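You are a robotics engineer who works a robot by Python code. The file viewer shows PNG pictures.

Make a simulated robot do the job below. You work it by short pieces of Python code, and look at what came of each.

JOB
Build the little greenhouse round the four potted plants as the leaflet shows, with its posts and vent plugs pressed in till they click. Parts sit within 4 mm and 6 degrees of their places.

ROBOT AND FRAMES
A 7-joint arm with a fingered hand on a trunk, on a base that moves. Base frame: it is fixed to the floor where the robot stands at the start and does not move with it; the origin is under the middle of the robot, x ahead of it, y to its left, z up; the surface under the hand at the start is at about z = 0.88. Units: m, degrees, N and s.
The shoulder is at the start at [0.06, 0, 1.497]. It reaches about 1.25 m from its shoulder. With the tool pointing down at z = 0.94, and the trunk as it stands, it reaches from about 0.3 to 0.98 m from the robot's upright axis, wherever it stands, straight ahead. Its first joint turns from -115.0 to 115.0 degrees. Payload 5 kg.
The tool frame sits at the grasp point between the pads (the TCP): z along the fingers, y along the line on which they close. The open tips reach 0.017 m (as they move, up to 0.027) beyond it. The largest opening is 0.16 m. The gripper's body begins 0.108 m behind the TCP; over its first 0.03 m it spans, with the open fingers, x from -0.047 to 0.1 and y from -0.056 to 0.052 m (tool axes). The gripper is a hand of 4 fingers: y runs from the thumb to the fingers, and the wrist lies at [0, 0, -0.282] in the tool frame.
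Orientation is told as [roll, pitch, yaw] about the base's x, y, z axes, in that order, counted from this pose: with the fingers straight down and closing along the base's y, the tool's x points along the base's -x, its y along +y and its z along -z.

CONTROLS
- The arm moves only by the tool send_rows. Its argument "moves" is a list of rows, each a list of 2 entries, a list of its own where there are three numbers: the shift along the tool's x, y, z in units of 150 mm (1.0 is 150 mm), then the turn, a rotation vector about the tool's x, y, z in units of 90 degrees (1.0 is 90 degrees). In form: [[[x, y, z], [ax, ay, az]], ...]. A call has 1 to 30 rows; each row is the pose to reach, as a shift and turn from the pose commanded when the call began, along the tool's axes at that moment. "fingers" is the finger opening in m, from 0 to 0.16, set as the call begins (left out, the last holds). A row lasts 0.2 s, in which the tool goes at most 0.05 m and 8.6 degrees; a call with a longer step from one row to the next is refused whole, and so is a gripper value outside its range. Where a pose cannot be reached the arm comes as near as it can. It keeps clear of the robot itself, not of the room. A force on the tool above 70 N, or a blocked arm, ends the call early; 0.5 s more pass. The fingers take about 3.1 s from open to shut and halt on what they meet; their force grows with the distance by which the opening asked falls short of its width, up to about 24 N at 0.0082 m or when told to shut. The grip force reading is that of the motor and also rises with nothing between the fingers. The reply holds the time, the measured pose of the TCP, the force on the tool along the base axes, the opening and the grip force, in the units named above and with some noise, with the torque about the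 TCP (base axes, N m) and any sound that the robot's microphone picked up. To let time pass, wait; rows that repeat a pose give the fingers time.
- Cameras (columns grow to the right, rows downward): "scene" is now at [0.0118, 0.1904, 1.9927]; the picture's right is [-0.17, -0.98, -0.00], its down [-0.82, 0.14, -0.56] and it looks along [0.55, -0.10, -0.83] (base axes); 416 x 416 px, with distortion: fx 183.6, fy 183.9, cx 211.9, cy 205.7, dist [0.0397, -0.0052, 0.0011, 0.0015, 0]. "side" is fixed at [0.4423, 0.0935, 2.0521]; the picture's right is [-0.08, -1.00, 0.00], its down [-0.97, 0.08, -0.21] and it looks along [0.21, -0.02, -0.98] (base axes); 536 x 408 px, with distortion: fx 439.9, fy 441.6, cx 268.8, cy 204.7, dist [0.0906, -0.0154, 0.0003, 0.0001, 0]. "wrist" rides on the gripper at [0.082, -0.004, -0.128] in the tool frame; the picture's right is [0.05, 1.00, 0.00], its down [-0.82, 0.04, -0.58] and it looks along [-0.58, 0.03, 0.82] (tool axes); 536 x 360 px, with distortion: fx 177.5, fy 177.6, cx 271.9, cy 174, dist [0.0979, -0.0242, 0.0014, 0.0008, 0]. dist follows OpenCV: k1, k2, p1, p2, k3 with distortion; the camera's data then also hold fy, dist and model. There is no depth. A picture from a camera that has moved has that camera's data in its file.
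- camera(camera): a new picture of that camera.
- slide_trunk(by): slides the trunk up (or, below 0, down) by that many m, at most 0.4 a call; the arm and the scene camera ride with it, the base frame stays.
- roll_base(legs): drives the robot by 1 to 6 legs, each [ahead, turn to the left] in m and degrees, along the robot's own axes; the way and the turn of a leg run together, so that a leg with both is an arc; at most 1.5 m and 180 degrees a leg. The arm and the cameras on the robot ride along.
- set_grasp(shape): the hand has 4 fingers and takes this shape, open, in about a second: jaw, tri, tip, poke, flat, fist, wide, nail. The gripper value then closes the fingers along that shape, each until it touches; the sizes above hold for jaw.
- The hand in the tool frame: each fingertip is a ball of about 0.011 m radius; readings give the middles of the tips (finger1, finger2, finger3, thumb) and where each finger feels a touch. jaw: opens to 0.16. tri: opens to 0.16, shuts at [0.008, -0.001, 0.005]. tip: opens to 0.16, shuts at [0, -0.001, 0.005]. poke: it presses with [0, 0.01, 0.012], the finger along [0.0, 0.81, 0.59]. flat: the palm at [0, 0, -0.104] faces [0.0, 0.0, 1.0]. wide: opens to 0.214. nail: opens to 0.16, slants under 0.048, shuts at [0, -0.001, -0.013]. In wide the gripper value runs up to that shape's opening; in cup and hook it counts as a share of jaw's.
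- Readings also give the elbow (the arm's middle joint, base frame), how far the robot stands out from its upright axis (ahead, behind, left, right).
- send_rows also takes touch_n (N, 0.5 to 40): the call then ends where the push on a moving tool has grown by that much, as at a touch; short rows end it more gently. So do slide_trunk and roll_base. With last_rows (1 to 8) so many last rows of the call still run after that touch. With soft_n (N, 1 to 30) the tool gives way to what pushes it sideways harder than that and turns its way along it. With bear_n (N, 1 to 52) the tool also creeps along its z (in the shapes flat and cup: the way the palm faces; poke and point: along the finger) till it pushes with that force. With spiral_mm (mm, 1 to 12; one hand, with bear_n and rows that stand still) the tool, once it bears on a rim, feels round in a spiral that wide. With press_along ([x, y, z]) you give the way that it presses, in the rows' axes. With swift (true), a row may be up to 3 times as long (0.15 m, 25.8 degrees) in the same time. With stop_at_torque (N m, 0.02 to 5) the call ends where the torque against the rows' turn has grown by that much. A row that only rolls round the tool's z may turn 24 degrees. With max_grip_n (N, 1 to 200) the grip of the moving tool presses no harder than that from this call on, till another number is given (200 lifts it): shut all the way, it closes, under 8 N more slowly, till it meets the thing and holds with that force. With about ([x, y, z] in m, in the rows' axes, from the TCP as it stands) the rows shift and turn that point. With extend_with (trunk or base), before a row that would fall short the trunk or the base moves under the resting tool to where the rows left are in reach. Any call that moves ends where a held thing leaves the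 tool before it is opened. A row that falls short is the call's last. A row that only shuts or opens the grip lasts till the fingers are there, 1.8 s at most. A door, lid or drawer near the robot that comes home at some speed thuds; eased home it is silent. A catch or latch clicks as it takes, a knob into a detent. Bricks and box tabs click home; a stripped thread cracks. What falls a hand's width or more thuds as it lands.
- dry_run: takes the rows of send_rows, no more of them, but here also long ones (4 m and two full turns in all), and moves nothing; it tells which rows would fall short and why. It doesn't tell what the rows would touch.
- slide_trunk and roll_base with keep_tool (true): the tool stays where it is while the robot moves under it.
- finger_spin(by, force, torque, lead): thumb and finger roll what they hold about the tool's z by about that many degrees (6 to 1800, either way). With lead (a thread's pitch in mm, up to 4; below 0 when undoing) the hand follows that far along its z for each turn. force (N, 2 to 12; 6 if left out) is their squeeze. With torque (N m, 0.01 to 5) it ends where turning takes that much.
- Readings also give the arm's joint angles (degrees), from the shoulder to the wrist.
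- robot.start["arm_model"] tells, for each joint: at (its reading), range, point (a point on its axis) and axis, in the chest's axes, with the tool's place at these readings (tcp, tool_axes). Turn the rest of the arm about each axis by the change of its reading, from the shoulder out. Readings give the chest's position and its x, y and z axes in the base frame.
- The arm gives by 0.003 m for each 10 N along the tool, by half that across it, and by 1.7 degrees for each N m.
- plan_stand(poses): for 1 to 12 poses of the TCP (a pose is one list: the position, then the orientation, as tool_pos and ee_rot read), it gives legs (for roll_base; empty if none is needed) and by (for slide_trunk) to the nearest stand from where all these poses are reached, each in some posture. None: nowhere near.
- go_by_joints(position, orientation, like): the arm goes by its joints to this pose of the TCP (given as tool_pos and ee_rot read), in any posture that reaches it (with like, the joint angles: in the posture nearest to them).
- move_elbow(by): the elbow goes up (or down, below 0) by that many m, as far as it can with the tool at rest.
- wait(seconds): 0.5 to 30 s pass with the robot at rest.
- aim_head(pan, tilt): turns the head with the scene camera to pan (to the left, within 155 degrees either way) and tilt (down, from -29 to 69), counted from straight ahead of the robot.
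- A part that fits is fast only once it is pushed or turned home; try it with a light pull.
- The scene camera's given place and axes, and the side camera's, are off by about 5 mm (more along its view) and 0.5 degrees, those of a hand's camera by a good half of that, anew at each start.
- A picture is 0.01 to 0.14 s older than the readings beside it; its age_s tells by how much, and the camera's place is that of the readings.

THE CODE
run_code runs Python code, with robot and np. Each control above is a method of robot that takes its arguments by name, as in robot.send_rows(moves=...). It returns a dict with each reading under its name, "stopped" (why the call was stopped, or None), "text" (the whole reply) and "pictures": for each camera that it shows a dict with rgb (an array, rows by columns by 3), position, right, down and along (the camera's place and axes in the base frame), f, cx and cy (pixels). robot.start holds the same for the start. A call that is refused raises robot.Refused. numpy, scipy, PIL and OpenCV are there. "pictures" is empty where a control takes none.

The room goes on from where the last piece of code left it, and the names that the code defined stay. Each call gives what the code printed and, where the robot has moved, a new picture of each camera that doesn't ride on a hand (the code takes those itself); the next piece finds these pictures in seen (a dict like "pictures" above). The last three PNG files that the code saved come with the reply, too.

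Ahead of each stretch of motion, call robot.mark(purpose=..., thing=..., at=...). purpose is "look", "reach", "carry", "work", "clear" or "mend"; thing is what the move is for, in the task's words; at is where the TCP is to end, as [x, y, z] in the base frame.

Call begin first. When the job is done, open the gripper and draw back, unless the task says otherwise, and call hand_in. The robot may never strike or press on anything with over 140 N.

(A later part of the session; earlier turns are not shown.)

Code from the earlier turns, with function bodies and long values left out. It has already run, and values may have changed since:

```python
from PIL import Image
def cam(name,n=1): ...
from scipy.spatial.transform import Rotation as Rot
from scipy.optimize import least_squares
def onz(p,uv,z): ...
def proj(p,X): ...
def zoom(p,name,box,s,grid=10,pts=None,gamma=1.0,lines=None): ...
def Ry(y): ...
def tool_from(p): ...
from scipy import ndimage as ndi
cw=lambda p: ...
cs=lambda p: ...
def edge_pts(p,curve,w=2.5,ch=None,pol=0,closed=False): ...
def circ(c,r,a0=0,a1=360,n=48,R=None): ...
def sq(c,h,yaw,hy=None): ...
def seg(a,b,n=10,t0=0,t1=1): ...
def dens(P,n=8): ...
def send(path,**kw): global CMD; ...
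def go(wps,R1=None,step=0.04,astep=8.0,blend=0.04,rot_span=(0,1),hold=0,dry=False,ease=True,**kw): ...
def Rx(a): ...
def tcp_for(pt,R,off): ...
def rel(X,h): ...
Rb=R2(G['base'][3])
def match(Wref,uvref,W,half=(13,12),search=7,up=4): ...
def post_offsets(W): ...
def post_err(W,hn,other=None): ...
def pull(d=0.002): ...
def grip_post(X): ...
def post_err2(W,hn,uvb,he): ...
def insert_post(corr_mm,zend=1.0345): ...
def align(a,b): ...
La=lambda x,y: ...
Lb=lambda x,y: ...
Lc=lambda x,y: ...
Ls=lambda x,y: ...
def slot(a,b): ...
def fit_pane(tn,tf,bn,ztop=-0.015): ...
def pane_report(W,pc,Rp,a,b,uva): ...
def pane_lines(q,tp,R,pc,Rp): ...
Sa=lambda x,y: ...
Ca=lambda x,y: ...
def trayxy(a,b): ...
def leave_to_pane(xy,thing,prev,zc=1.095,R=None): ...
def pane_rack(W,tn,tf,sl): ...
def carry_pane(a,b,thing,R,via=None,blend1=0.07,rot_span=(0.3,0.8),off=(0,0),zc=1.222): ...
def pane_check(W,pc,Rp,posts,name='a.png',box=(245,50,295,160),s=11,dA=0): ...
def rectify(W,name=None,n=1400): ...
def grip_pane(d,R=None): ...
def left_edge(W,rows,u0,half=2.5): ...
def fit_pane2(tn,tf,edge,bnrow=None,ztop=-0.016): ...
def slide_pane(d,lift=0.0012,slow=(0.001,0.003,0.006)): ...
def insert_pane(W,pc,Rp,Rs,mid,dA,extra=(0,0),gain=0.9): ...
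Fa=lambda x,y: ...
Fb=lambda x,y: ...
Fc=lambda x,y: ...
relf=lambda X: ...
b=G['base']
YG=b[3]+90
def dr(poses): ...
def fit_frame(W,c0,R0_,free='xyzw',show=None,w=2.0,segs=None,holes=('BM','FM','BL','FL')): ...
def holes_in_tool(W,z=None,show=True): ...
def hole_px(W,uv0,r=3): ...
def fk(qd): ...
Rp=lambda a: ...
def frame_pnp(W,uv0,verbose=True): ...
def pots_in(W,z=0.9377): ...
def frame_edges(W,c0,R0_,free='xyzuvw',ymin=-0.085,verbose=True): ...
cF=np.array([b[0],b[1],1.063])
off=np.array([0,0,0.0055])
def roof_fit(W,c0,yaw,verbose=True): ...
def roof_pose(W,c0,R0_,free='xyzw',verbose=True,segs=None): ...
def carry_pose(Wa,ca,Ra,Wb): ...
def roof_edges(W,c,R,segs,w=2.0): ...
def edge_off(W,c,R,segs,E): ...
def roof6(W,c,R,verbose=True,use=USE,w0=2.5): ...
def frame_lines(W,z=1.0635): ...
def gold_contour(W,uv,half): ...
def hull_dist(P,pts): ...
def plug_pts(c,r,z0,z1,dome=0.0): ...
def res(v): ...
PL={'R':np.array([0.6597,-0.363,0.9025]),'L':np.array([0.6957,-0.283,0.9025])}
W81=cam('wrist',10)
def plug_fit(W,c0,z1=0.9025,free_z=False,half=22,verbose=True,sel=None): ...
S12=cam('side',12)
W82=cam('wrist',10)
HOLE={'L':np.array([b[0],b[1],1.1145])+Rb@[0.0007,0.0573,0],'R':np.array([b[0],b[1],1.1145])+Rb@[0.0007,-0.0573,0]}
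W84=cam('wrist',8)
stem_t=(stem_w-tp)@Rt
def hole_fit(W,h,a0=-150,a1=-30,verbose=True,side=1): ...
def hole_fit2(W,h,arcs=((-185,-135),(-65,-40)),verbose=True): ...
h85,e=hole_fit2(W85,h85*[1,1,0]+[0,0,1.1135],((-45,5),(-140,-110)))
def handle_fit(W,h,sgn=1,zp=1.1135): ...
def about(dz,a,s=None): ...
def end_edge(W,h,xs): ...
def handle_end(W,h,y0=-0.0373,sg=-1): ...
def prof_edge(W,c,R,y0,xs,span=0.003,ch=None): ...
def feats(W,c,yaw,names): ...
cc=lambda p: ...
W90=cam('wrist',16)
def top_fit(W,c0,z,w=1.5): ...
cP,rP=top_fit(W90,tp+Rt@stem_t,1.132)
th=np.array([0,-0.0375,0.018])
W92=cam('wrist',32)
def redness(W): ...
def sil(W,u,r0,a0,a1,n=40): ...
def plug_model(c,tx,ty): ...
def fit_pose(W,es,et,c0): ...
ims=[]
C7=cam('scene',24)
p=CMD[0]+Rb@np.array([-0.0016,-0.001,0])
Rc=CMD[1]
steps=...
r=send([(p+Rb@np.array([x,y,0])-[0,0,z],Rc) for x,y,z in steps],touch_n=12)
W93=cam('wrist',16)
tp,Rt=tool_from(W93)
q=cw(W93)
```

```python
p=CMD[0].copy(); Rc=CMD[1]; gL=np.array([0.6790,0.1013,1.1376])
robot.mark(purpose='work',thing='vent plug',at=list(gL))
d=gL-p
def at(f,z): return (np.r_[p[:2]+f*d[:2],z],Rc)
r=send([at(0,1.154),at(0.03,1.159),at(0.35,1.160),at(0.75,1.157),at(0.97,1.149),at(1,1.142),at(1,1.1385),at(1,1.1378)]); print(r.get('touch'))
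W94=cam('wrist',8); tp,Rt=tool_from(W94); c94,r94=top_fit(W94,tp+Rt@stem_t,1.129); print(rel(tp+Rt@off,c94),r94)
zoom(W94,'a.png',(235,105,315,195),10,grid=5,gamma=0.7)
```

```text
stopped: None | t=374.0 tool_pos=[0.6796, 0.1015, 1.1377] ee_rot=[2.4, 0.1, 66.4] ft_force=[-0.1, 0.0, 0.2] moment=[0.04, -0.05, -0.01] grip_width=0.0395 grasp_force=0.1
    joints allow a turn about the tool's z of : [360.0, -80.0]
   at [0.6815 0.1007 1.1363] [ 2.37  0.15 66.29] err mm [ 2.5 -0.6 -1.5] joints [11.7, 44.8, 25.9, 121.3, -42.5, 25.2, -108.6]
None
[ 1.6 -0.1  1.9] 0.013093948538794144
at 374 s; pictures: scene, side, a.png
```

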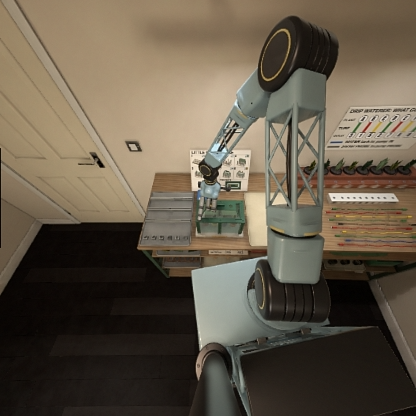

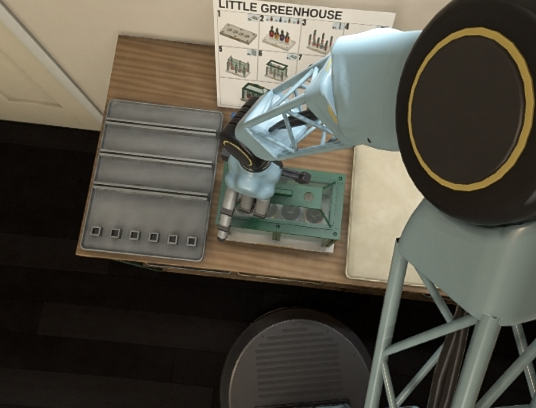

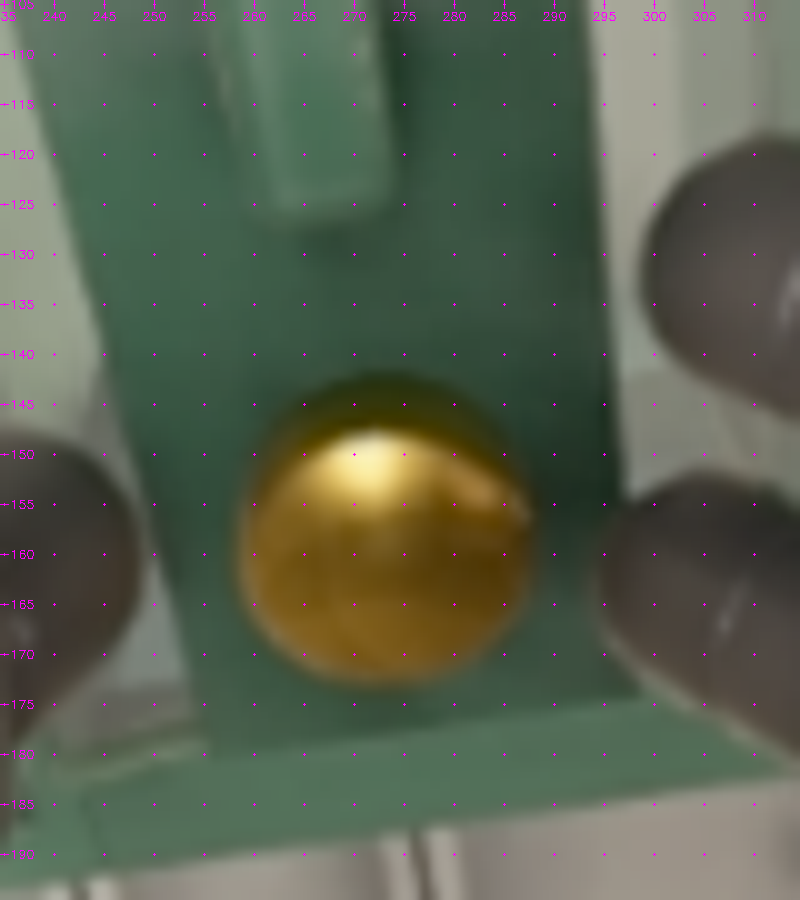

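```python
p=CMD[0].copy(); Rc=CMD[1]; d=Rb@np.array([-0.0005,0.0001,0])
r=send([(p+d*f+[0,0,-z],Rc) for f,z in ((0.5,0.0002),(1,0.0004),(1,0.0006),(1,0.0008))],fingers=0.017,max_grip_n=9); print(r['fingertips'],r.get('touch'))
W95=cam('wrist',12); S14=cam('side',8)
p=CMD[0].copy()
r=send([(p+[0,0,z],Rc) for z in (0.001,0.002,0.003,0.0032)]); print(r['fingertips'],r.get('touch'))
W96=cam('wrist',12); S15=cam('side',8)
for nm,uv,h in (('plug',(273,152),(9,7)),('handle',(266,122),(8,7)),('plate end',(292,174),(6,4)),('frame end',(278,187),(10,3))):
    m=match(W95,uv,W96,half=h,search=4,up=8); print(nm,(m[0]-uv).round(2),round(float(m[1]),2))
Image.fromarray(np.hstack([zoom(Wx,None,(240,110,310,195),9,grid=5,gamma=0.7) for Wx in (W95,W96)])).save('a.png')
r=send([(p+[0,0,z],Rc) for z in (0.002,0.001,0.0)]); print(r['fingertips'],r.get('touch'))
```

```text
stopped: None | t=375.7 tool_pos=[0.6791, 0.102, 1.1374] ee_rot=[2.4, 0.1, 66.3] ft_force=[0.3, -0.4, 2.4] moment=[-0.03, -0.01, 0.03] grip_width=0.021 grasp_force=8.9
    touch : [None, [-0.0004, 0.015, 0.0092], None, [0.0004, -0.013, 0.0087]]
    joints allow a turn about the tool's z of : [360.0, -90.0]
   at [0.6812 0.1006 1.1368] [ 2.28  0.09 66.35] err mm [ 2.7 -0.9 -0.2] joints [11.5, 44.8, 25.8, 121.4, -42.6, 25.1, -108.4]
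[[0.0302, 0.0149, 0.0048], [0.0007, 0.0217, 0.0073], [-0.0307, 0.105, 0.0006], [0.0, -0.0217, 0.003]] [None, [-0.0004, 0.015, 0.0092], None, [0.0004, -0.013, 0.0087]]
stopped: None | t=377.0 tool_pos=[0.6789, 0.1009, 1.1412] ee_rot=[2.4, 0.1, 66.4] ft_force=[-0.7, 1.6, 2.6] moment=[0.02, 0.01, -0.01] grip_width=0.0185 grasp_force=5.0
    touch : [None, [0.0002, 0.0141, 0.0124], None, [0.0004, -0.0138, 0.0117]]
    joints allow a turn about the tool's z of : [360.0, -80.0]
   at [0.6803 0.1015 1.1393] [ 2.39  0.03 66.38] err mm [ 1.8 -0.  -0.9] joints [11.8, 44.4, 26.2, 121.5, -42.3, 25.4, -108.6]
[[0.0299, 0.0173, 0.0054], [-0.0005, 0.0202, 0.0062], [-0.0299, 0.1133, -0.0042], [0.0001, -0.0201, 0.0044]] [None, [0.0002, 0.0141, 0.0124], None, [0.0004, -0.0138, 0.0117]]
plug [-0.62 -1.38] 0.99
handle [-0.88 -1.5 ] 0.98
plate end [-4. -1.] 0.96
frame end [-0.5 -1.5] 0.97
stopped: None | t=378.2 tool_pos=[0.6792, 0.1012, 1.1408] ee_rot=[2.3, 0.1, 66.3] ft_force=[0.1, -0.3, 8.5] moment=[0.02, -0.02, 0.02] grip_width=0.0178 grasp_force=3.8
    touch : [None, [0.0001, 0.014, 0.0114], None, [0.0004, -0.0132, 0.0112]]
    joints allow a turn about the tool's z of : [360.0, -90.0]
   at [0.6797 0.101  1.1383] [ 2.3   0.06 66.32] err mm [ 1.1 -0.5  1.3] joints [11.6, 44.5, 26.1, 121.4, -42.4, 25.3, -108.5]
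[[0.0299, 0.0173, 0.0054], [-0.0005, 0.0202, 0.0062], [-0.0302, 0.1031, -0.0008], [-0.0003, -0.0208, 0.0039]] [None, [0.0001, 0.014, 0.0114], None, [0.0004, -0.0132, 0.0112]]
at 378 s; pictures: scene, side, a.png
```

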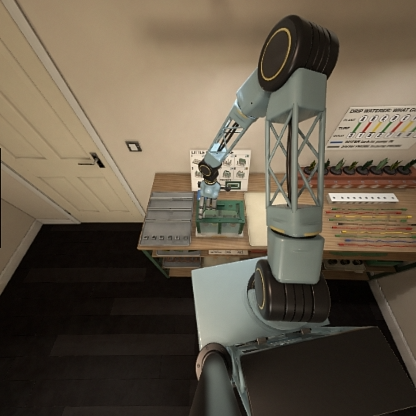

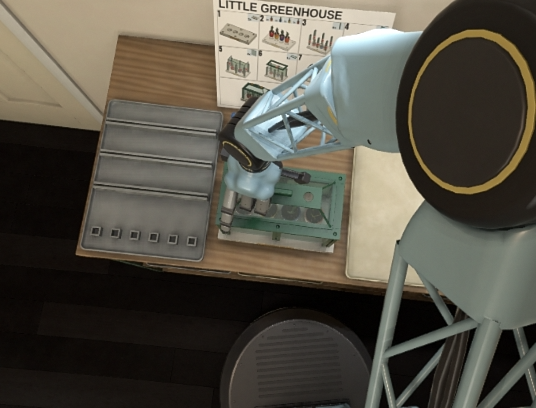

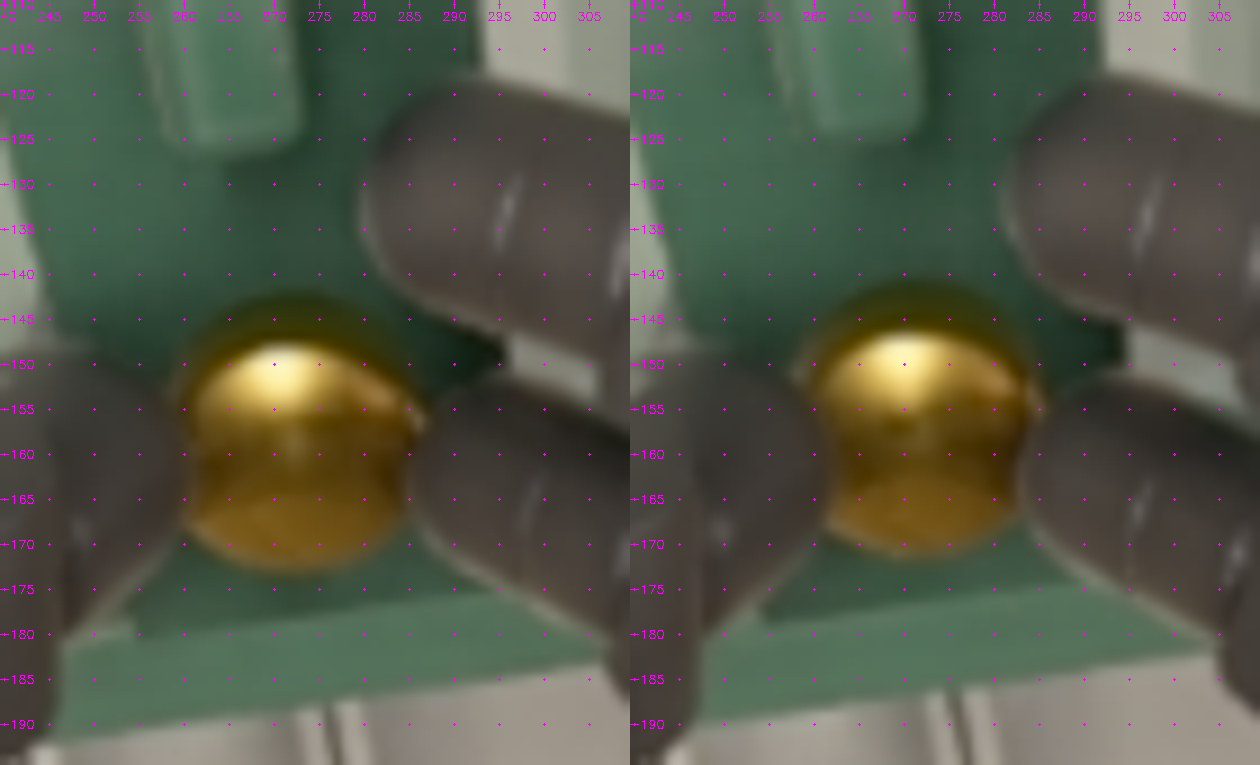

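```python
p=CMD[0].copy(); Rc=CMD[1]
robot.mark(purpose='clear',thing='vent plug',at=[p[0],p[1],1.17])
r=send([(p+[0,0,z],Rc) for z in (0.003,0.008,0.018,0.03)],fingers=0.044)
W97=cam('wrist',12); zoom(W97,'b.png',(225,60,325,190),7,grid=10,gamma=0.7)
Rpl=Ry(YG-12)@Rx(-2.5)
hov=tcp_for([*PL['R'][:2],0.925],Rpl,off)-np.array([0.0015,0,0])
robot.mark(purpose='reach',thing='vent plug',at=list(tcp_for([*PL['R'][:2],0.90],Rpl,off)))
r=go([[0.676,0.07,1.178],[0.66,-0.30,1.175],[hov[0],hov[1],1.0],hov],Rpl,step=0.038,blend=[0.02,0.10,0.03])
print(r['fingertips'],r['elbow'])
W98=cam('wrist',10)
c=plug_fit(W98,PL['R']); print(top_fit(W98,c,0.9025))
q=cw(W98); zoom(W98,'a.png',(220,105,330,195),10,grid=10,lines=[proj(q,circ([*c[:2],z],0.0136)) for z in (0.889,0.9025)],gamma=0.8)
S16=cam('side',16); qs=cs(S16)
for uv in ((307.5,197),(322,188),(334,182.5),(330,227),(233,170),(227,213.5),(282,191.5)):
    print(uv,match(S12,uv,S16,half=(6,6) if uv[0] in(307.5,282) else (3,3),search=2,up=8))
L=[proj(qs,sq(cF,0.077,b[3],0.142)),proj(qs,sq(cF+[0,0,0.0515],0.02425,b[3],0.0865))]+[proj(qs,circ(cF+[0,0,0.0515]+Rb@[0,-0.0573,0],0.0104)),proj(qs,circ(cF+[0,0,0.064]+Rb@[0,0.0573,0],0.0136))]
zoom(S16,'c.png',(205,145,365,260),8,grid=0,lines=L)
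```

```text
stopped: None | t=379.5 tool_pos=[0.679, 0.1015, 1.1659] ee_rot=[2.3, 0.2, 66.4] ft_force=[-0.2, 0.2, -1.8] moment=[-0.01, 0.0, 0.0] grip_width=0.042 grasp_force=0.1
    joints allow a turn about the tool's z of : [360.0, -80.0]
   at [0.6805 0.1004 1.1665] [ 2.36  0.05 66.33] err mm [ 2.  -1.1 -0.5] joints [13.8, 42.0, 28.9, 122.0, -40.4, 27.9, -110.3]
stopped: None | t=384.0 tool_pos=[0.6598, -0.3599, 0.9298] ee_rot=[2.5, 0.1, 66.2] ft_force=[-1.0, -1.0, 0.2] moment=[-0.01, 0.03, 0.01] grip_width=0.0436 grasp_force=0.0
    joints allow a turn about the tool's z of : [360.0, -30.0]
   at [ 0.6622 -0.3606  0.9296] [ 2.38  0.18 66.32] err mm [ 3.8  2.5 -0.9] joints [50.3, 70.0, 18.6, 98.7, -52.5, 23.3, -149.2]
[[0.0301, 0.032, 0.0067], [-0.0004, 0.032, 0.0074], [-0.03, 0.1243, -0.0136], [0.0009, -0.0342, 0.0038]] [0.4765, -0.3635, 1.632]
   plug top [ 0.6606 -0.3634  0.9025] res 0.16 grasp pt rel [ 0.8  3.2 21.6]
(array([ 0.6606, -0.3631,  0.9025]), np.float64(0.013292901474020858))
(307.5, 197) (array([307.875, 197.125]), np.float32(0.93878573))
(322, 188) (array([322.375, 188.   ]), np.float32(0.9841499))
(334, 182.5) (array([334.25, 182.5 ]), np.float32(0.95628196))
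(330, 227) (array([330.375, 227.   ]), np.float32(0.96934557))
(233, 170) (array([233.25, 170.  ]), np.float32(0.96231294))
(227, 213.5) (array([227.5  , 213.625]), np.float32(0.96407324))
(282, 191.5) (array([281.375, 191.5  ]), np.float32(0.9983788))
at 384 s; pictures: scene, side, b.png, a.png, c.png
```

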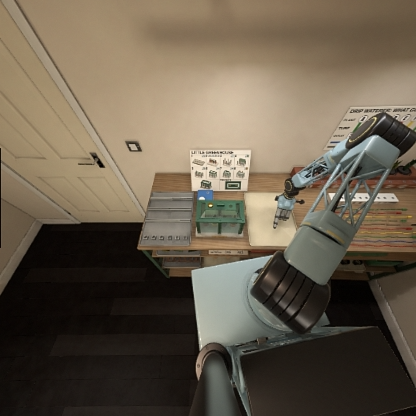

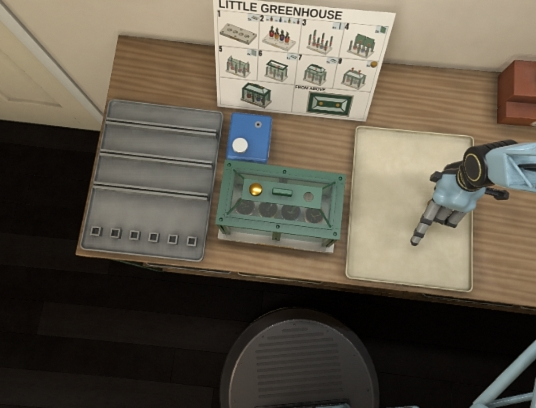

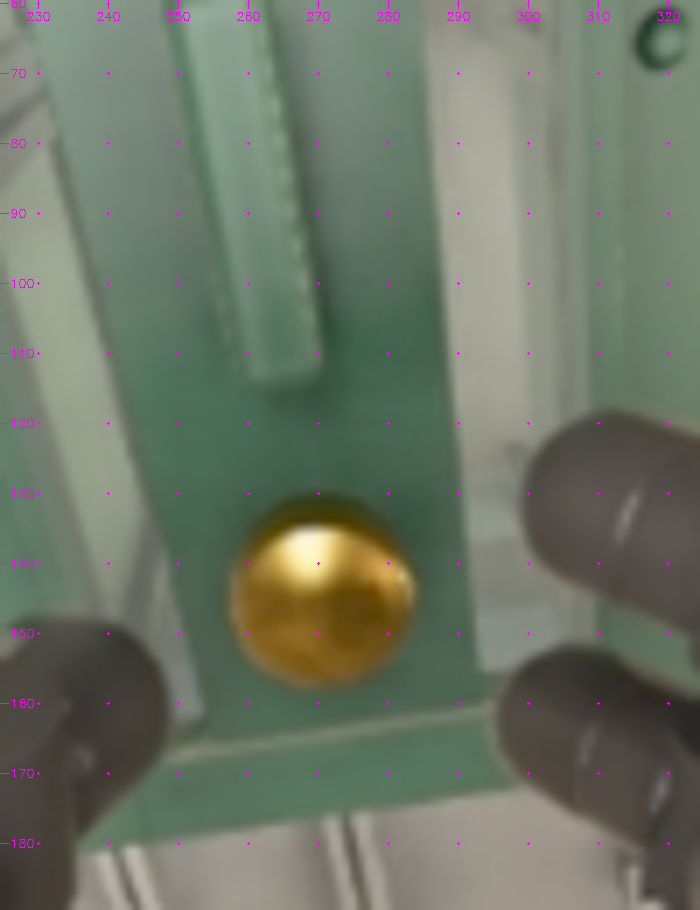

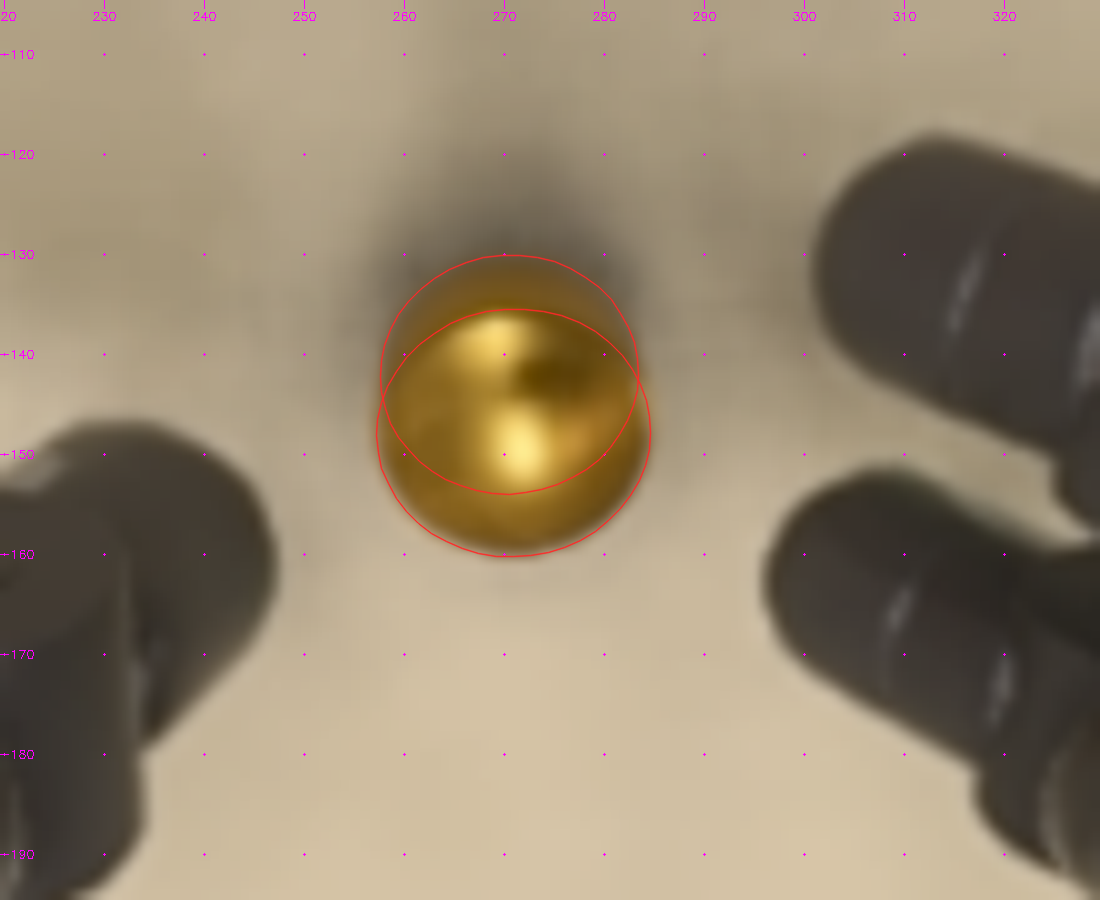

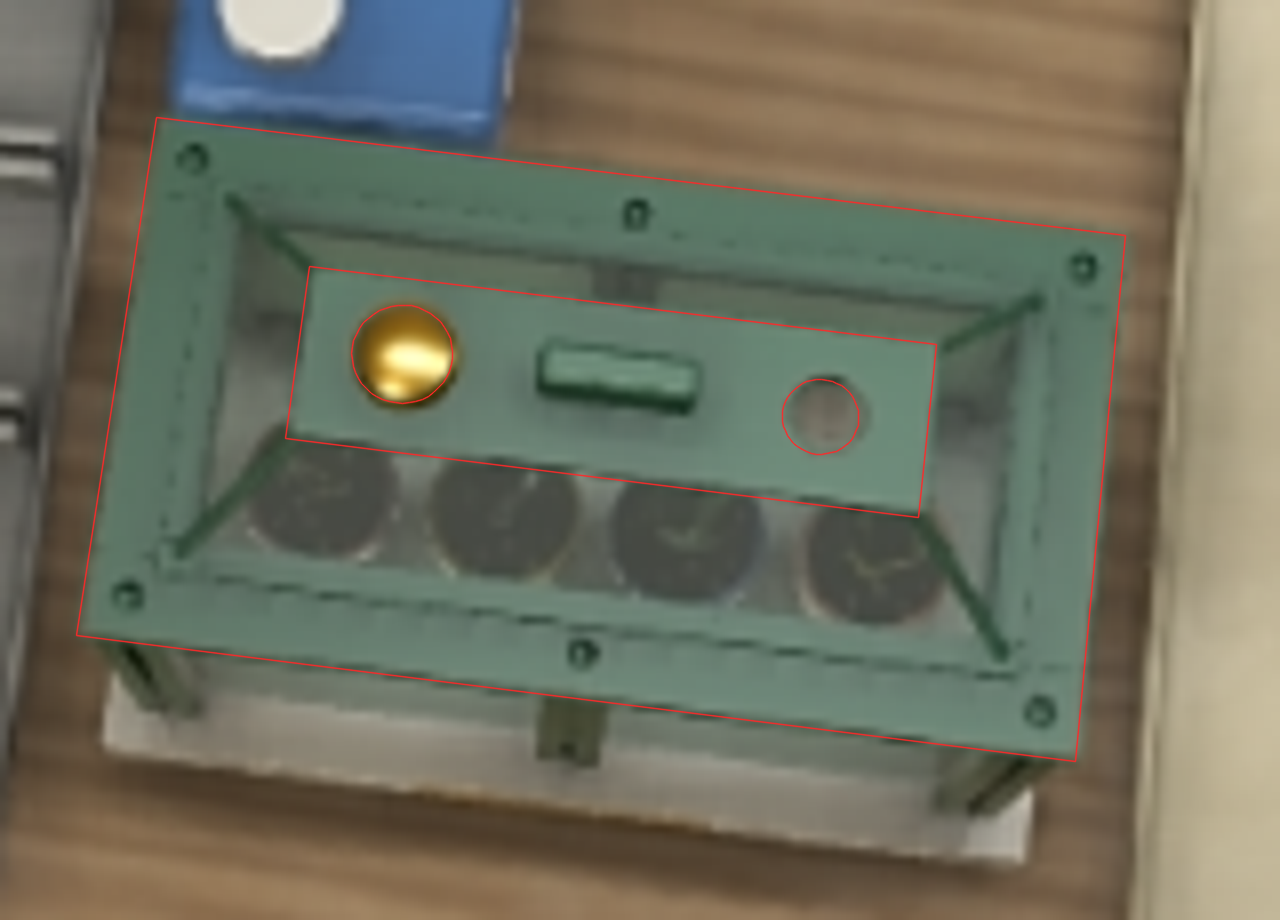

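```python
t=tcp_for(np.array([0.6606,-0.3633,0.9])+Rb@[0.0006,0,0],Rpl,off)-np.array([0.0021,0.0003,0]); z0=CMD[0][2]
r=send([(np.r_[t[:2],z0-z],Rpl) for z in (0.005,0.010,0.015,0.019,0.022,0.024,0.0255,0.027,0.0285)],touch_n=2.5)
print(r['fingertips'],r.get('touch'))
W99=cam('wrist',10); c=plug_fit(W99,c); print(top_fit(W99,c,0.9025))
tp,Rt=tool_from(W99); print('plug in tool',((c-tp)@Rt*1e3).round(1))
tp,Rt=tool_from(W82); print('first plug in tool',((np.array([0.6959,-0.2826,0.9025])-tp)@Rt*1e3).round(1))
```

```text
stopped: stopped in row 9: the force on the tool changed by as much as was asked; the commanded pose now lies on the row's line, as far along as the tool got | t=386.4 tool_pos=[0.6599, -0.3625, 0.9057] ee_rot=[2.3, 0.0, 66.4] ft_force=[-0.9, 0.7, 1.5] moment=[-0.03, -0.05, 0.02] grip_width=0.0436 grasp_force=0.0
    touch : [None, None, None, [-0.0006, -0.0378, 0.0192]]
    joints allow a turn about the tool's z of : [360.0, -30.0]
    stopped in row 9 : the force on the tool changed by as much as was asked; the commanded pose now lies on the row's line, as far along as the tool got
   sync cmd [ 0.6596 -0.3636  0.9058] [ 2.49  0.   66.18]  meas-cmd mm [ 1.9  0.9 -0.4] [-0.17  0.09  0.14]
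   at [ 0.6615 -0.3627  0.9053] [ 2.33  0.09 66.32] err mm [ 1.9  0.9 -0.4] joints [50.0, 72.4, 17.8, 96.7, -53.1, 22.5, -149.2]
[[0.0301, 0.032, 0.0067], [-0.0004, 0.032, 0.0074], [-0.03, 0.1243, -0.0136], [0.0009, -0.0342, 0.0038]] [None, None, None, [-0.0006, -0.0378, 0.0192]]
   plug top [ 0.6598 -0.362   0.9025] res 0.25 grasp pt rel [ 1.6 -0.3 -2.7]
(array([ 0.6598, -0.362 ,  0.9025]), np.float64(0.013392073158503224))
plug in tool [0.  1.7 2.9]
first plug in tool [-0.7  0.5  3. ]
at 386 s; pictures: scene, side
```

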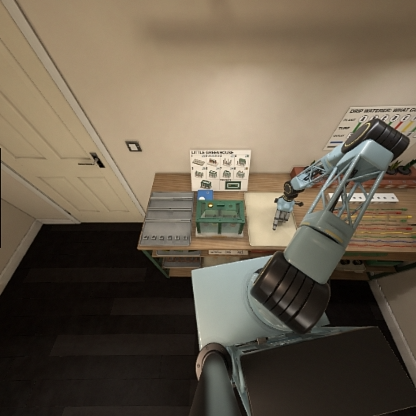

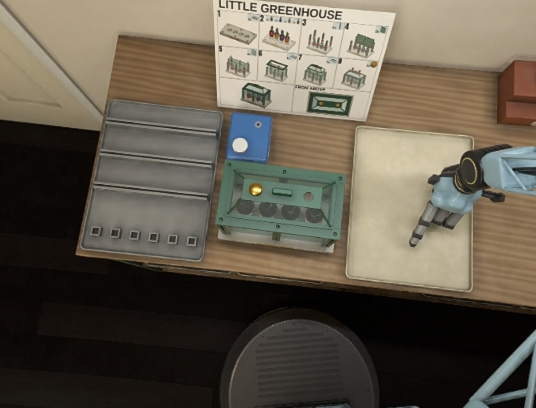

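```python
p=CMD[0].copy(); Rc=CMD[1]; d=Rc@np.array([0.0,0.0007,0]); d[2]=0
r=send([(p+d*f+[0,0,z],Rc) for f,z in ((0.4,0.0008),(0.8,0.0009),(1,0.0008),(1.05,0.0007),(1.1,0.0006))],fingers=0.015,max_grip_n=9)
print(r['fingertips'],r.get('touch'))
W100=cam('wrist',10); tch=r.get('touch')
if tch and tch[1] and tch[3] and tch[1][2]<0.0075 and tch[3][2]<0.007:
    robot.mark(purpose='carry',thing='vent plug',at=[HOLE['R'][0],HOLE['R'][1],1.136])
    p=CMD[0].copy()
    r=send([(p+[0,0,z],CMD[1]) for z in (0.004,0.012,0.024,0.036)]); print(r['fingertips'],r.get('touch'))
    W101=cam('wrist',8)
    print([match(W84,(273,160),Wx,half=(13,17),search=3,up=8) for Wx in (W100,W101)])
    for Wx in (W84,W101):
        e=gold_contour(Wx,(273,160),22); print(e[:,1].min().round(2),e[:,1].max().round(2),e[e[:,1]<148,0].mean().round(2),e[e[:,1]>171,0].mean().round(2))
    Image.fromarray(np.hstack([zoom(Wx,None,(245,130,305,190),8,grid=10,gamma=0.8) for Wx in (W84,W100,W101)])).save('a.png')
```

```text
stopped: None | t=388.5 tool_pos=[0.6588, -0.3619, 0.9071] ee_rot=[2.4, 0.1, 66.4] ft_force=[-0.4, 0.5, -0.6] moment=[-0.02, 0.0, 0.01] grip_width=0.0222 grasp_force=9.6
    touch : [None, [-0.0002, 0.0154, 0.0061], None, [-0.0002, -0.013, 0.0044]]
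    joints allow a turn about the tool's z of : [360.0, -30.0]
   at [ 0.6612 -0.3637  0.9073] [ 2.26  0.05 66.27] err mm [ 2.4 -0.4  0.9] joints [50.1, 72.3, 17.9, 96.8, -53.0, 22.6, -149.2]
[[0.0308, 0.0141, 0.0039], [-0.0005, 0.022, 0.0069], [-0.0299, 0.0962, 0.0028], [-0.0004, -0.0236, 0.0042]] [None, [-0.0002, 0.0154, 0.0061], None, [-0.0002, -0.013, 0.0044]]
stopped: None | t=389.7 tool_pos=[0.6594, -0.3634, 0.9425] ee_rot=[2.4, 0.1, 66.4] ft_force=[0.7, -0.2, 0.5] moment=[-0.01, -0.04, -0.02] grip_width=0.0222 grasp_force=8.9
    touch : [None, [0.0003, 0.0145, 0.0054], None, [0.0001, -0.013, 0.0034]]
    joints allow a turn about the tool's z of : [360.0, -30.0]
   at [ 0.6596 -0.3627  0.9419] [ 2.34  0.21 66.45] err mm [ 0.7  0.6 -0.5] joints [51.1, 68.8, 19.2, 99.5, -52.3, 24.0, -149.7]
[[0.0308, 0.0141, 0.0039], [-0.0005, 0.022, 0.0069], [-0.0303, 0.0949, 0.0048], [-0.0004, -0.0236, 0.0042]] [None, [0.0003, 0.0145, 0.0054], None, [0.0001, -0.013, 0.0034]]
[(array([271.875, 161.25 ]), np.float32(0.67682016)), (array([272.125, 161.125]), np.float32(0.8465523))]
143.64 175.45 273.01 273.17
144.73 176.52 271.78 271.54
at 390 s; pictures: scene, side, a.png
```

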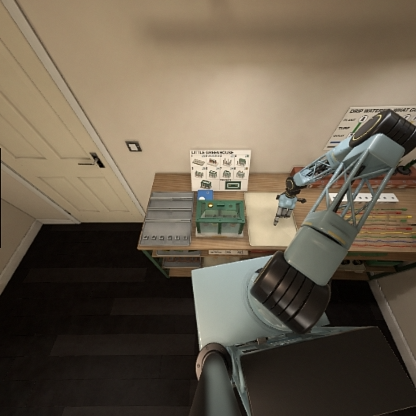

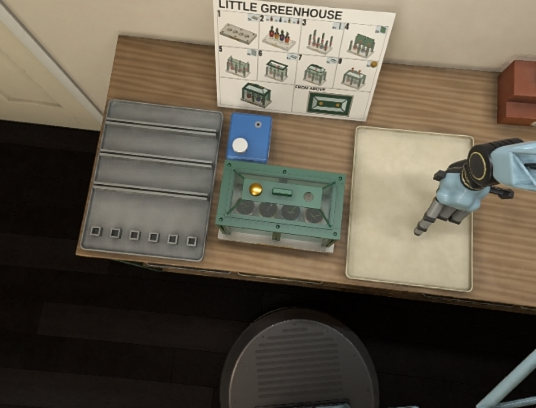

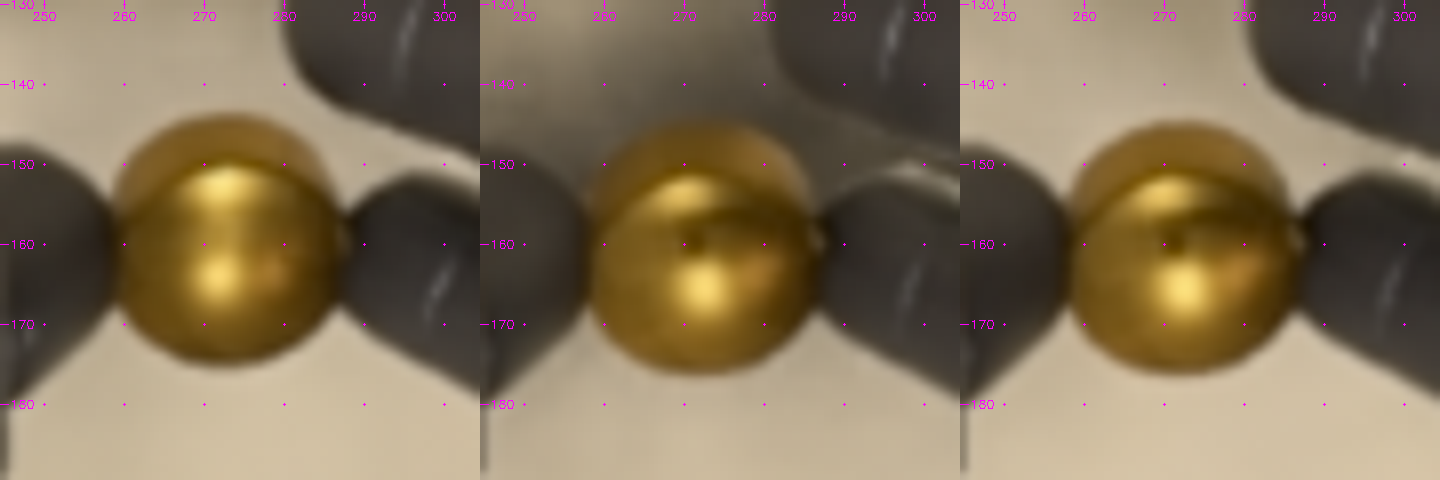

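```python
stem_t1=stem_t.copy(); stem_t=stem_t1+np.array([-0.00085,-0.0008,-0.0001])
HR=np.array([b[0],b[1],1.1152])+Rb@[0.0006,-0.0573-0.001,0]
hov=tcp_for(HR+[0,0,0.020],Rpl,stem_t)-np.array([0.002,0.001,0])
r=go([[0.657,-0.33,1.17],[hov[0],hov[1]-0.02,1.17],hov],Rpl,step=0.028,blend=[0.10,0.02])
print(r['fingertips'],r['elbow'],r.get('touch'))
W102=cam('wrist',20)
def right_hole(W,h,verbose=True):
    """right vent hole from the plate's right end and long edges"""
    q=cw(W); h=np.array(h,float); out=[]
    for it in range(2):
        xs=[]
        for sx,ys in ((1,(-0.026,-0.008)),(-1,(-0.028,-0.02))):
            ee,s=edge_pts(W,proj(q,seg(h+Rb@[sx*0.024,ys[0],0],h+Rb@[sx*0.024,ys[1],0],14)),2.5); xs.append(np.median(rel(onz(q,ee,h[2]),h)[:,0]))
        ee,s=edge_pts(W,proj(q,seg(h+Rb@[0.016,-0.029,0],h+Rb@[-0.002,-0.029,0],14)),2.5); ye=np.median(rel(onz(q,ee,h[2]),h)[:,1])
        h=h+Rb@[(xs[0]-24.0)*1e-3,(ye+29.0)*1e-3,0]
    tp,Rt=tool_from(W)
    if verbose: print('   edges',xs,ye,'hole',h,'stem rel',rel(tp+Rt@stem_t,h))
    return h
h102=right_hole(W102,HR)
h102b,e=hole_fit2(W102,h102,((-150,-25),))
q=cw(W102); L=[proj(q,circ(h102,0.0102)),proj(q,dens(sq(h102+Rb@[0,0.0573,0],0.024,b[3],0.0863)))]
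zoom(W102,'a.png',(230,95,315,190),11,grid=5,lines=L,gamma=0.7,pts=e[::3])
```

```text
stopped: None | t=394.3 tool_pos=[0.6512, -0.0144, 1.156] ee_rot=[2.4, 0.0, 66.3] ft_force=[-0.1, 0.8, -0.3] moment=[0.01, 0.03, -0.01] grip_width=0.0222 grasp_force=9.1
    touch : [None, [0.0004, 0.0139, 0.0057], None, [-0.0003, -0.0135, 0.0043]]
    joints allow a turn about the tool's z of : [360.0, -80.0]
   at [ 0.6523 -0.0148  1.1543] [ 2.44  0.16 66.32] err mm [-0.1 -1.9 -1.3] joints [25.6, 41.1, 27.3, 126.8, -44.8, 24.3, -117.8]
[[0.0308, 0.0141, 0.0039], [-0.0005, 0.022, 0.0069], [-0.0303, 0.0949, 0.0048], [-0.0004, -0.0236, 0.0042]] [0.4898, -0.1341, 1.8511] [None, [0.0004, 0.0139, 0.0057], None, [-0.0003, -0.0135, 0.0043]]
   edges [np.float64(23.9), np.float64(-23.5)] -29.1 hole [ 0.6543 -0.013   1.1152] stem rel [-2.  -0.9 18.7]
   hole [ 0.655  -0.0122  1.1152] res 0.3 stem rel [-2.5 -1.7 18.7]
at 394 s; pictures: scene, side, a.png
```

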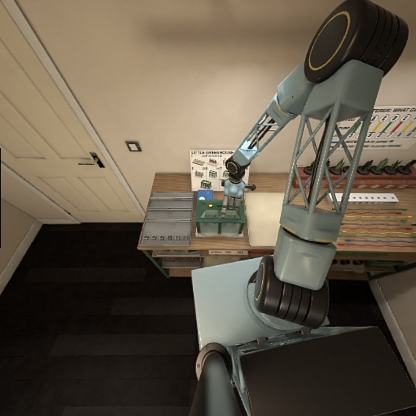

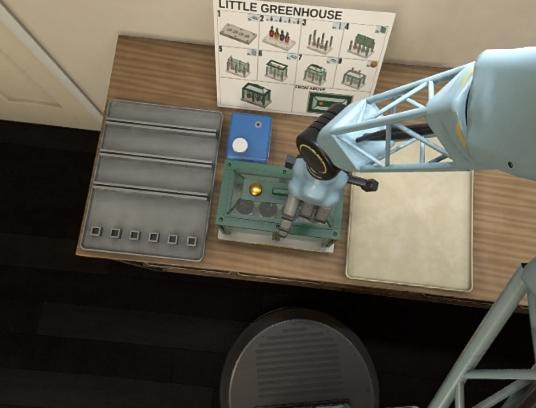

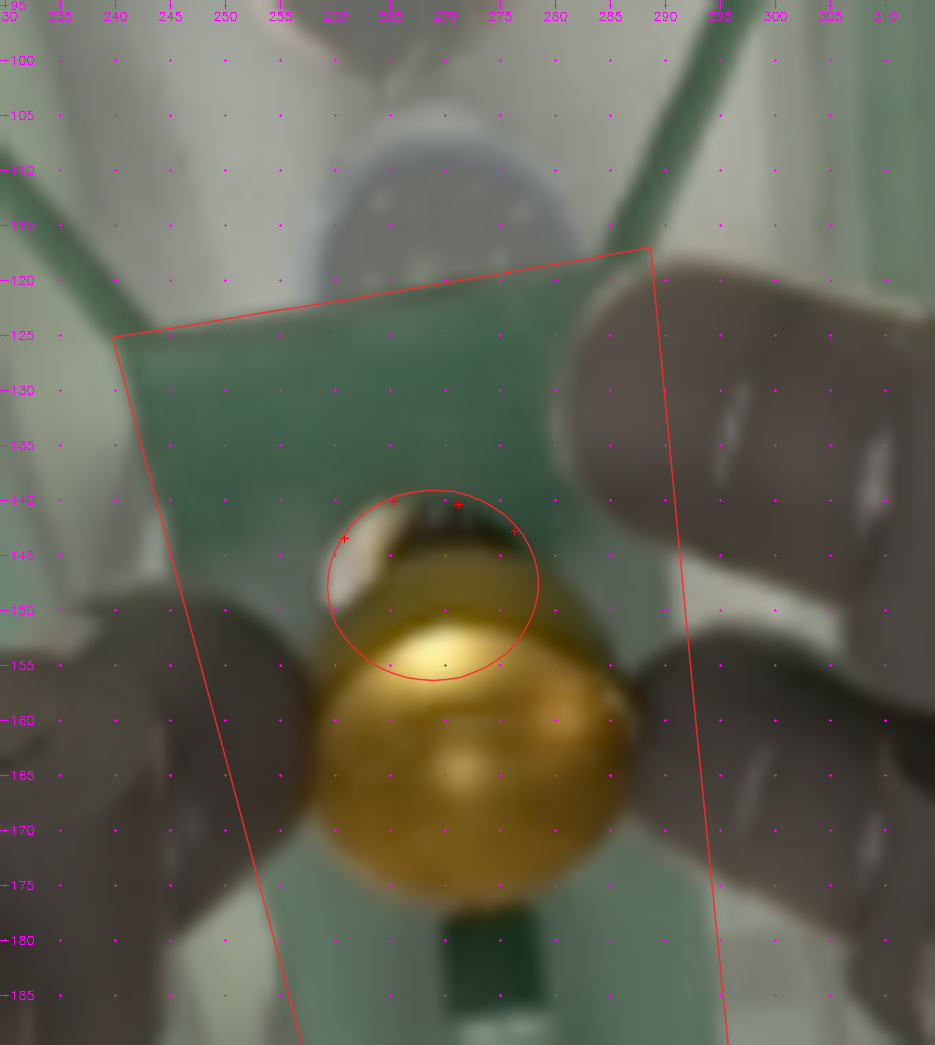

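```python
p=CMD[0]+Rb@np.array([0.0011,-0.0002,0]); Rc=CMD[1]
r=send([(p+[0,0,-z],Rc) for z in (0.004,0.009,0.012,0.013)]); print(r.get('touch'))
W103=cam('wrist',20); h103=right_hole(W103,h102)
q=cw(W103); L=[proj(q,circ(h103,0.0102)),proj(q,dens(sq(h103+Rb@[0,0.0573,0],0.024,b[3],0.0863)))]
zoom(W103,'a.png',(230,95,315,190),11,grid=5,lines=L,gamma=0.7)
```

```text
stopped: None | t=395.3 tool_pos=[0.6536, -0.0134, 1.1433] ee_rot=[2.4, 0.0, 66.3] ft_force=[0.2, 0.2, -0.5] moment=[0.03, 0.0, 0.03] grip_width=0.0222 grasp_force=9.6
    touch : [None, [0.0006, 0.0134, 0.0059], None, [0.0005, -0.0147, 0.0038]]
    joints allow a turn about the tool's z of : [360.0, -80.0]
   at [ 0.6552 -0.013   1.1415] [ 2.3   0.13 66.33] err mm [ 1.8  0.2 -1.2] joints [24.4, 42.5, 25.9, 126.3, -45.9, 23.2, -116.8]
[None, [0.0006, 0.0134, 0.0059], None, [0.0005, -0.0147, 0.0038]]
   edges [np.float64(24.0), np.float64(-23.0)] -29.0 hole [ 0.6552 -0.0121  1.1152] stem rel [-0.2  0.4  5.8]
at 395 s; pictures: scene, side, a.png
```

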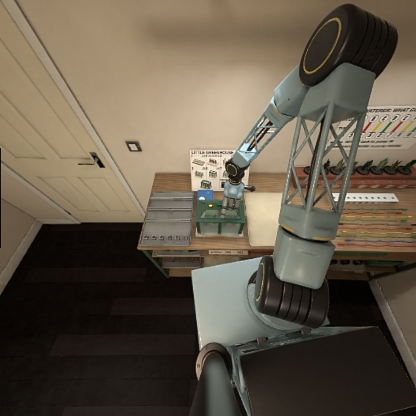

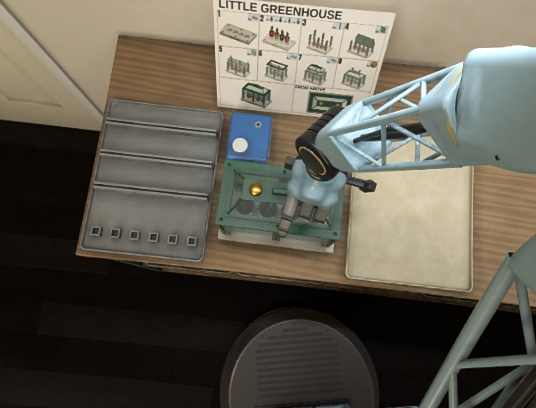

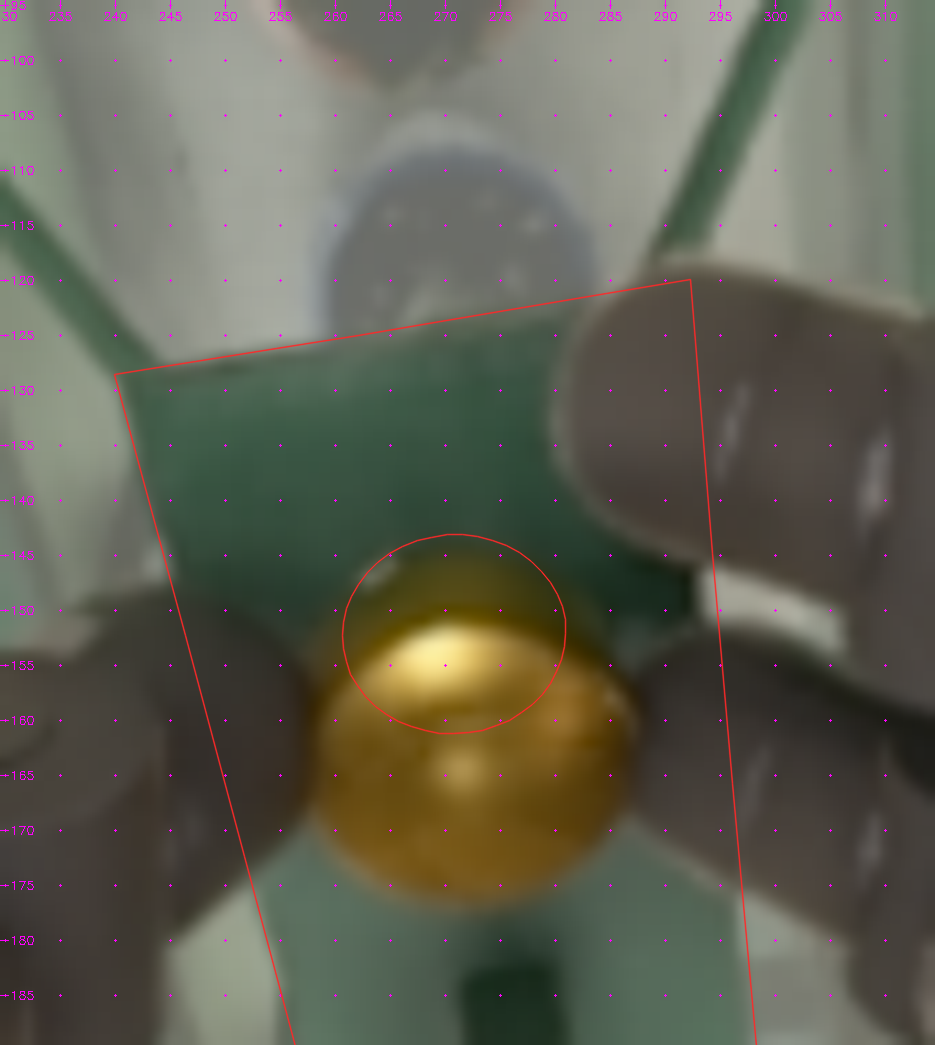

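```python
p=CMD[0]+Rb@np.array([0.0004,0.0,0]); Rc=CMD[1]
r=send([(p+[0,0,-z],Rc) for z in (0.002,0.004,0.0055,0.007,0.0085,0.010,0.0115)],touch_n=5); print(r.get('touch'))
W104=cam('wrist',12); h104=right_hole(W104,h103)
p=CMD[0].copy(); fz=r['ft_force'][2]
r=send([(p+[0,0,z*max(fz,0.5)/2.5],Rc) for z in (0.0005,0.0009,0.0013)],fingers=0.040); print(r['fingertips'],r.get('touch'))
W105=cam('wrist',16); h105=right_hole(W105,h104); tp,Rt=tool_from(W105)
cP2,rP2=top_fit(W105,tp+Rt@stem_t,1.132); print(rel(cP2,h105),rP2)
Image.fromarray(np.hstack([zoom(Wx,None,(245,115,305,185),8,grid=5,gamma=0.7) for Wx in (W103,W104,W105)])).save('a.png')
```

```text
stopped: stopped in row 6: the force on the tool changed by as much as was asked; the commanded pose now lies on the row's line, as far along as the tool got | t=397.1 tool_pos=[0.6529, -0.0132, 1.1357] ee_rot=[2.3, 0.1, 66.4] ft_force=[-0.5, -1.1, 1.0] moment=[-0.05, -0.04, 0.03] grip_width=0.0223 grasp_force=9.6
    touch : [None, [0.0002, 0.0141, 0.0063], None, [0.0009, -0.0147, 0.0056]]
    joints allow a turn about the tool's z of : [360.0, -80.0]
    stopped in row 6 : the force on the tool changed by as much as was asked; the commanded pose now lies on the row's line, as far along as the tool got
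   sync cmd [ 0.6536 -0.0136  1.1357] [ 2.5  -0.01 66.18]  meas-cmd mm [ 2.3 -0.7 -0.4] [-0.17  0.23  0.14]
   at [ 0.6558 -0.0142  1.1353] [ 2.34  0.23 66.32] err mm [ 2.3 -0.7 -0.4] joints [23.7, 43.2, 25.0, 126.1, -46.6, 22.5, -116.2]
[None, [0.0002, 0.0141, 0.0063], None, [0.0009, -0.0147, 0.0056]]
   edges [np.float64(23.95), np.float64(-25.25)] -29.0 hole [ 0.6555 -0.0123  1.1152] stem rel [ 0.3 -0.5 -0.3]
stopped: None | t=398.9 tool_pos=[0.6529, -0.0131, 1.1355] ee_rot=[2.4, 0.1, 66.5] ft_force=[-1.5, 0.1, 1.3] moment=[0.0, 0.0, 0.02] grip_width=0.0402 grasp_force=0.1
    joints allow a turn about the tool's z of : [360.0, -80.0]
   at [ 0.6558 -0.0142  1.1351] [ 2.4   0.21 66.32] err mm [ 2.3 -0.7 -1.2] joints [23.8, 43.2, 25.1, 126.1, -46.6, 22.5, -116.2]
[[0.0307, 0.0304, 0.006], [0.0003, 0.0305, 0.007], [-0.0299, 0.1237, -0.0131], [0.0002, -0.0327, 0.0041]] None
   edges [np.float64(24.0), np.float64(-23.3)] -29.0 hole [ 0.6555 -0.0124  1.1152] stem rel [ 0.3 -0.4 -0.6]
[ 0.  -2.  16.8] 0.01433044677430386
at 399 s; pictures: scene, side, a.png
```

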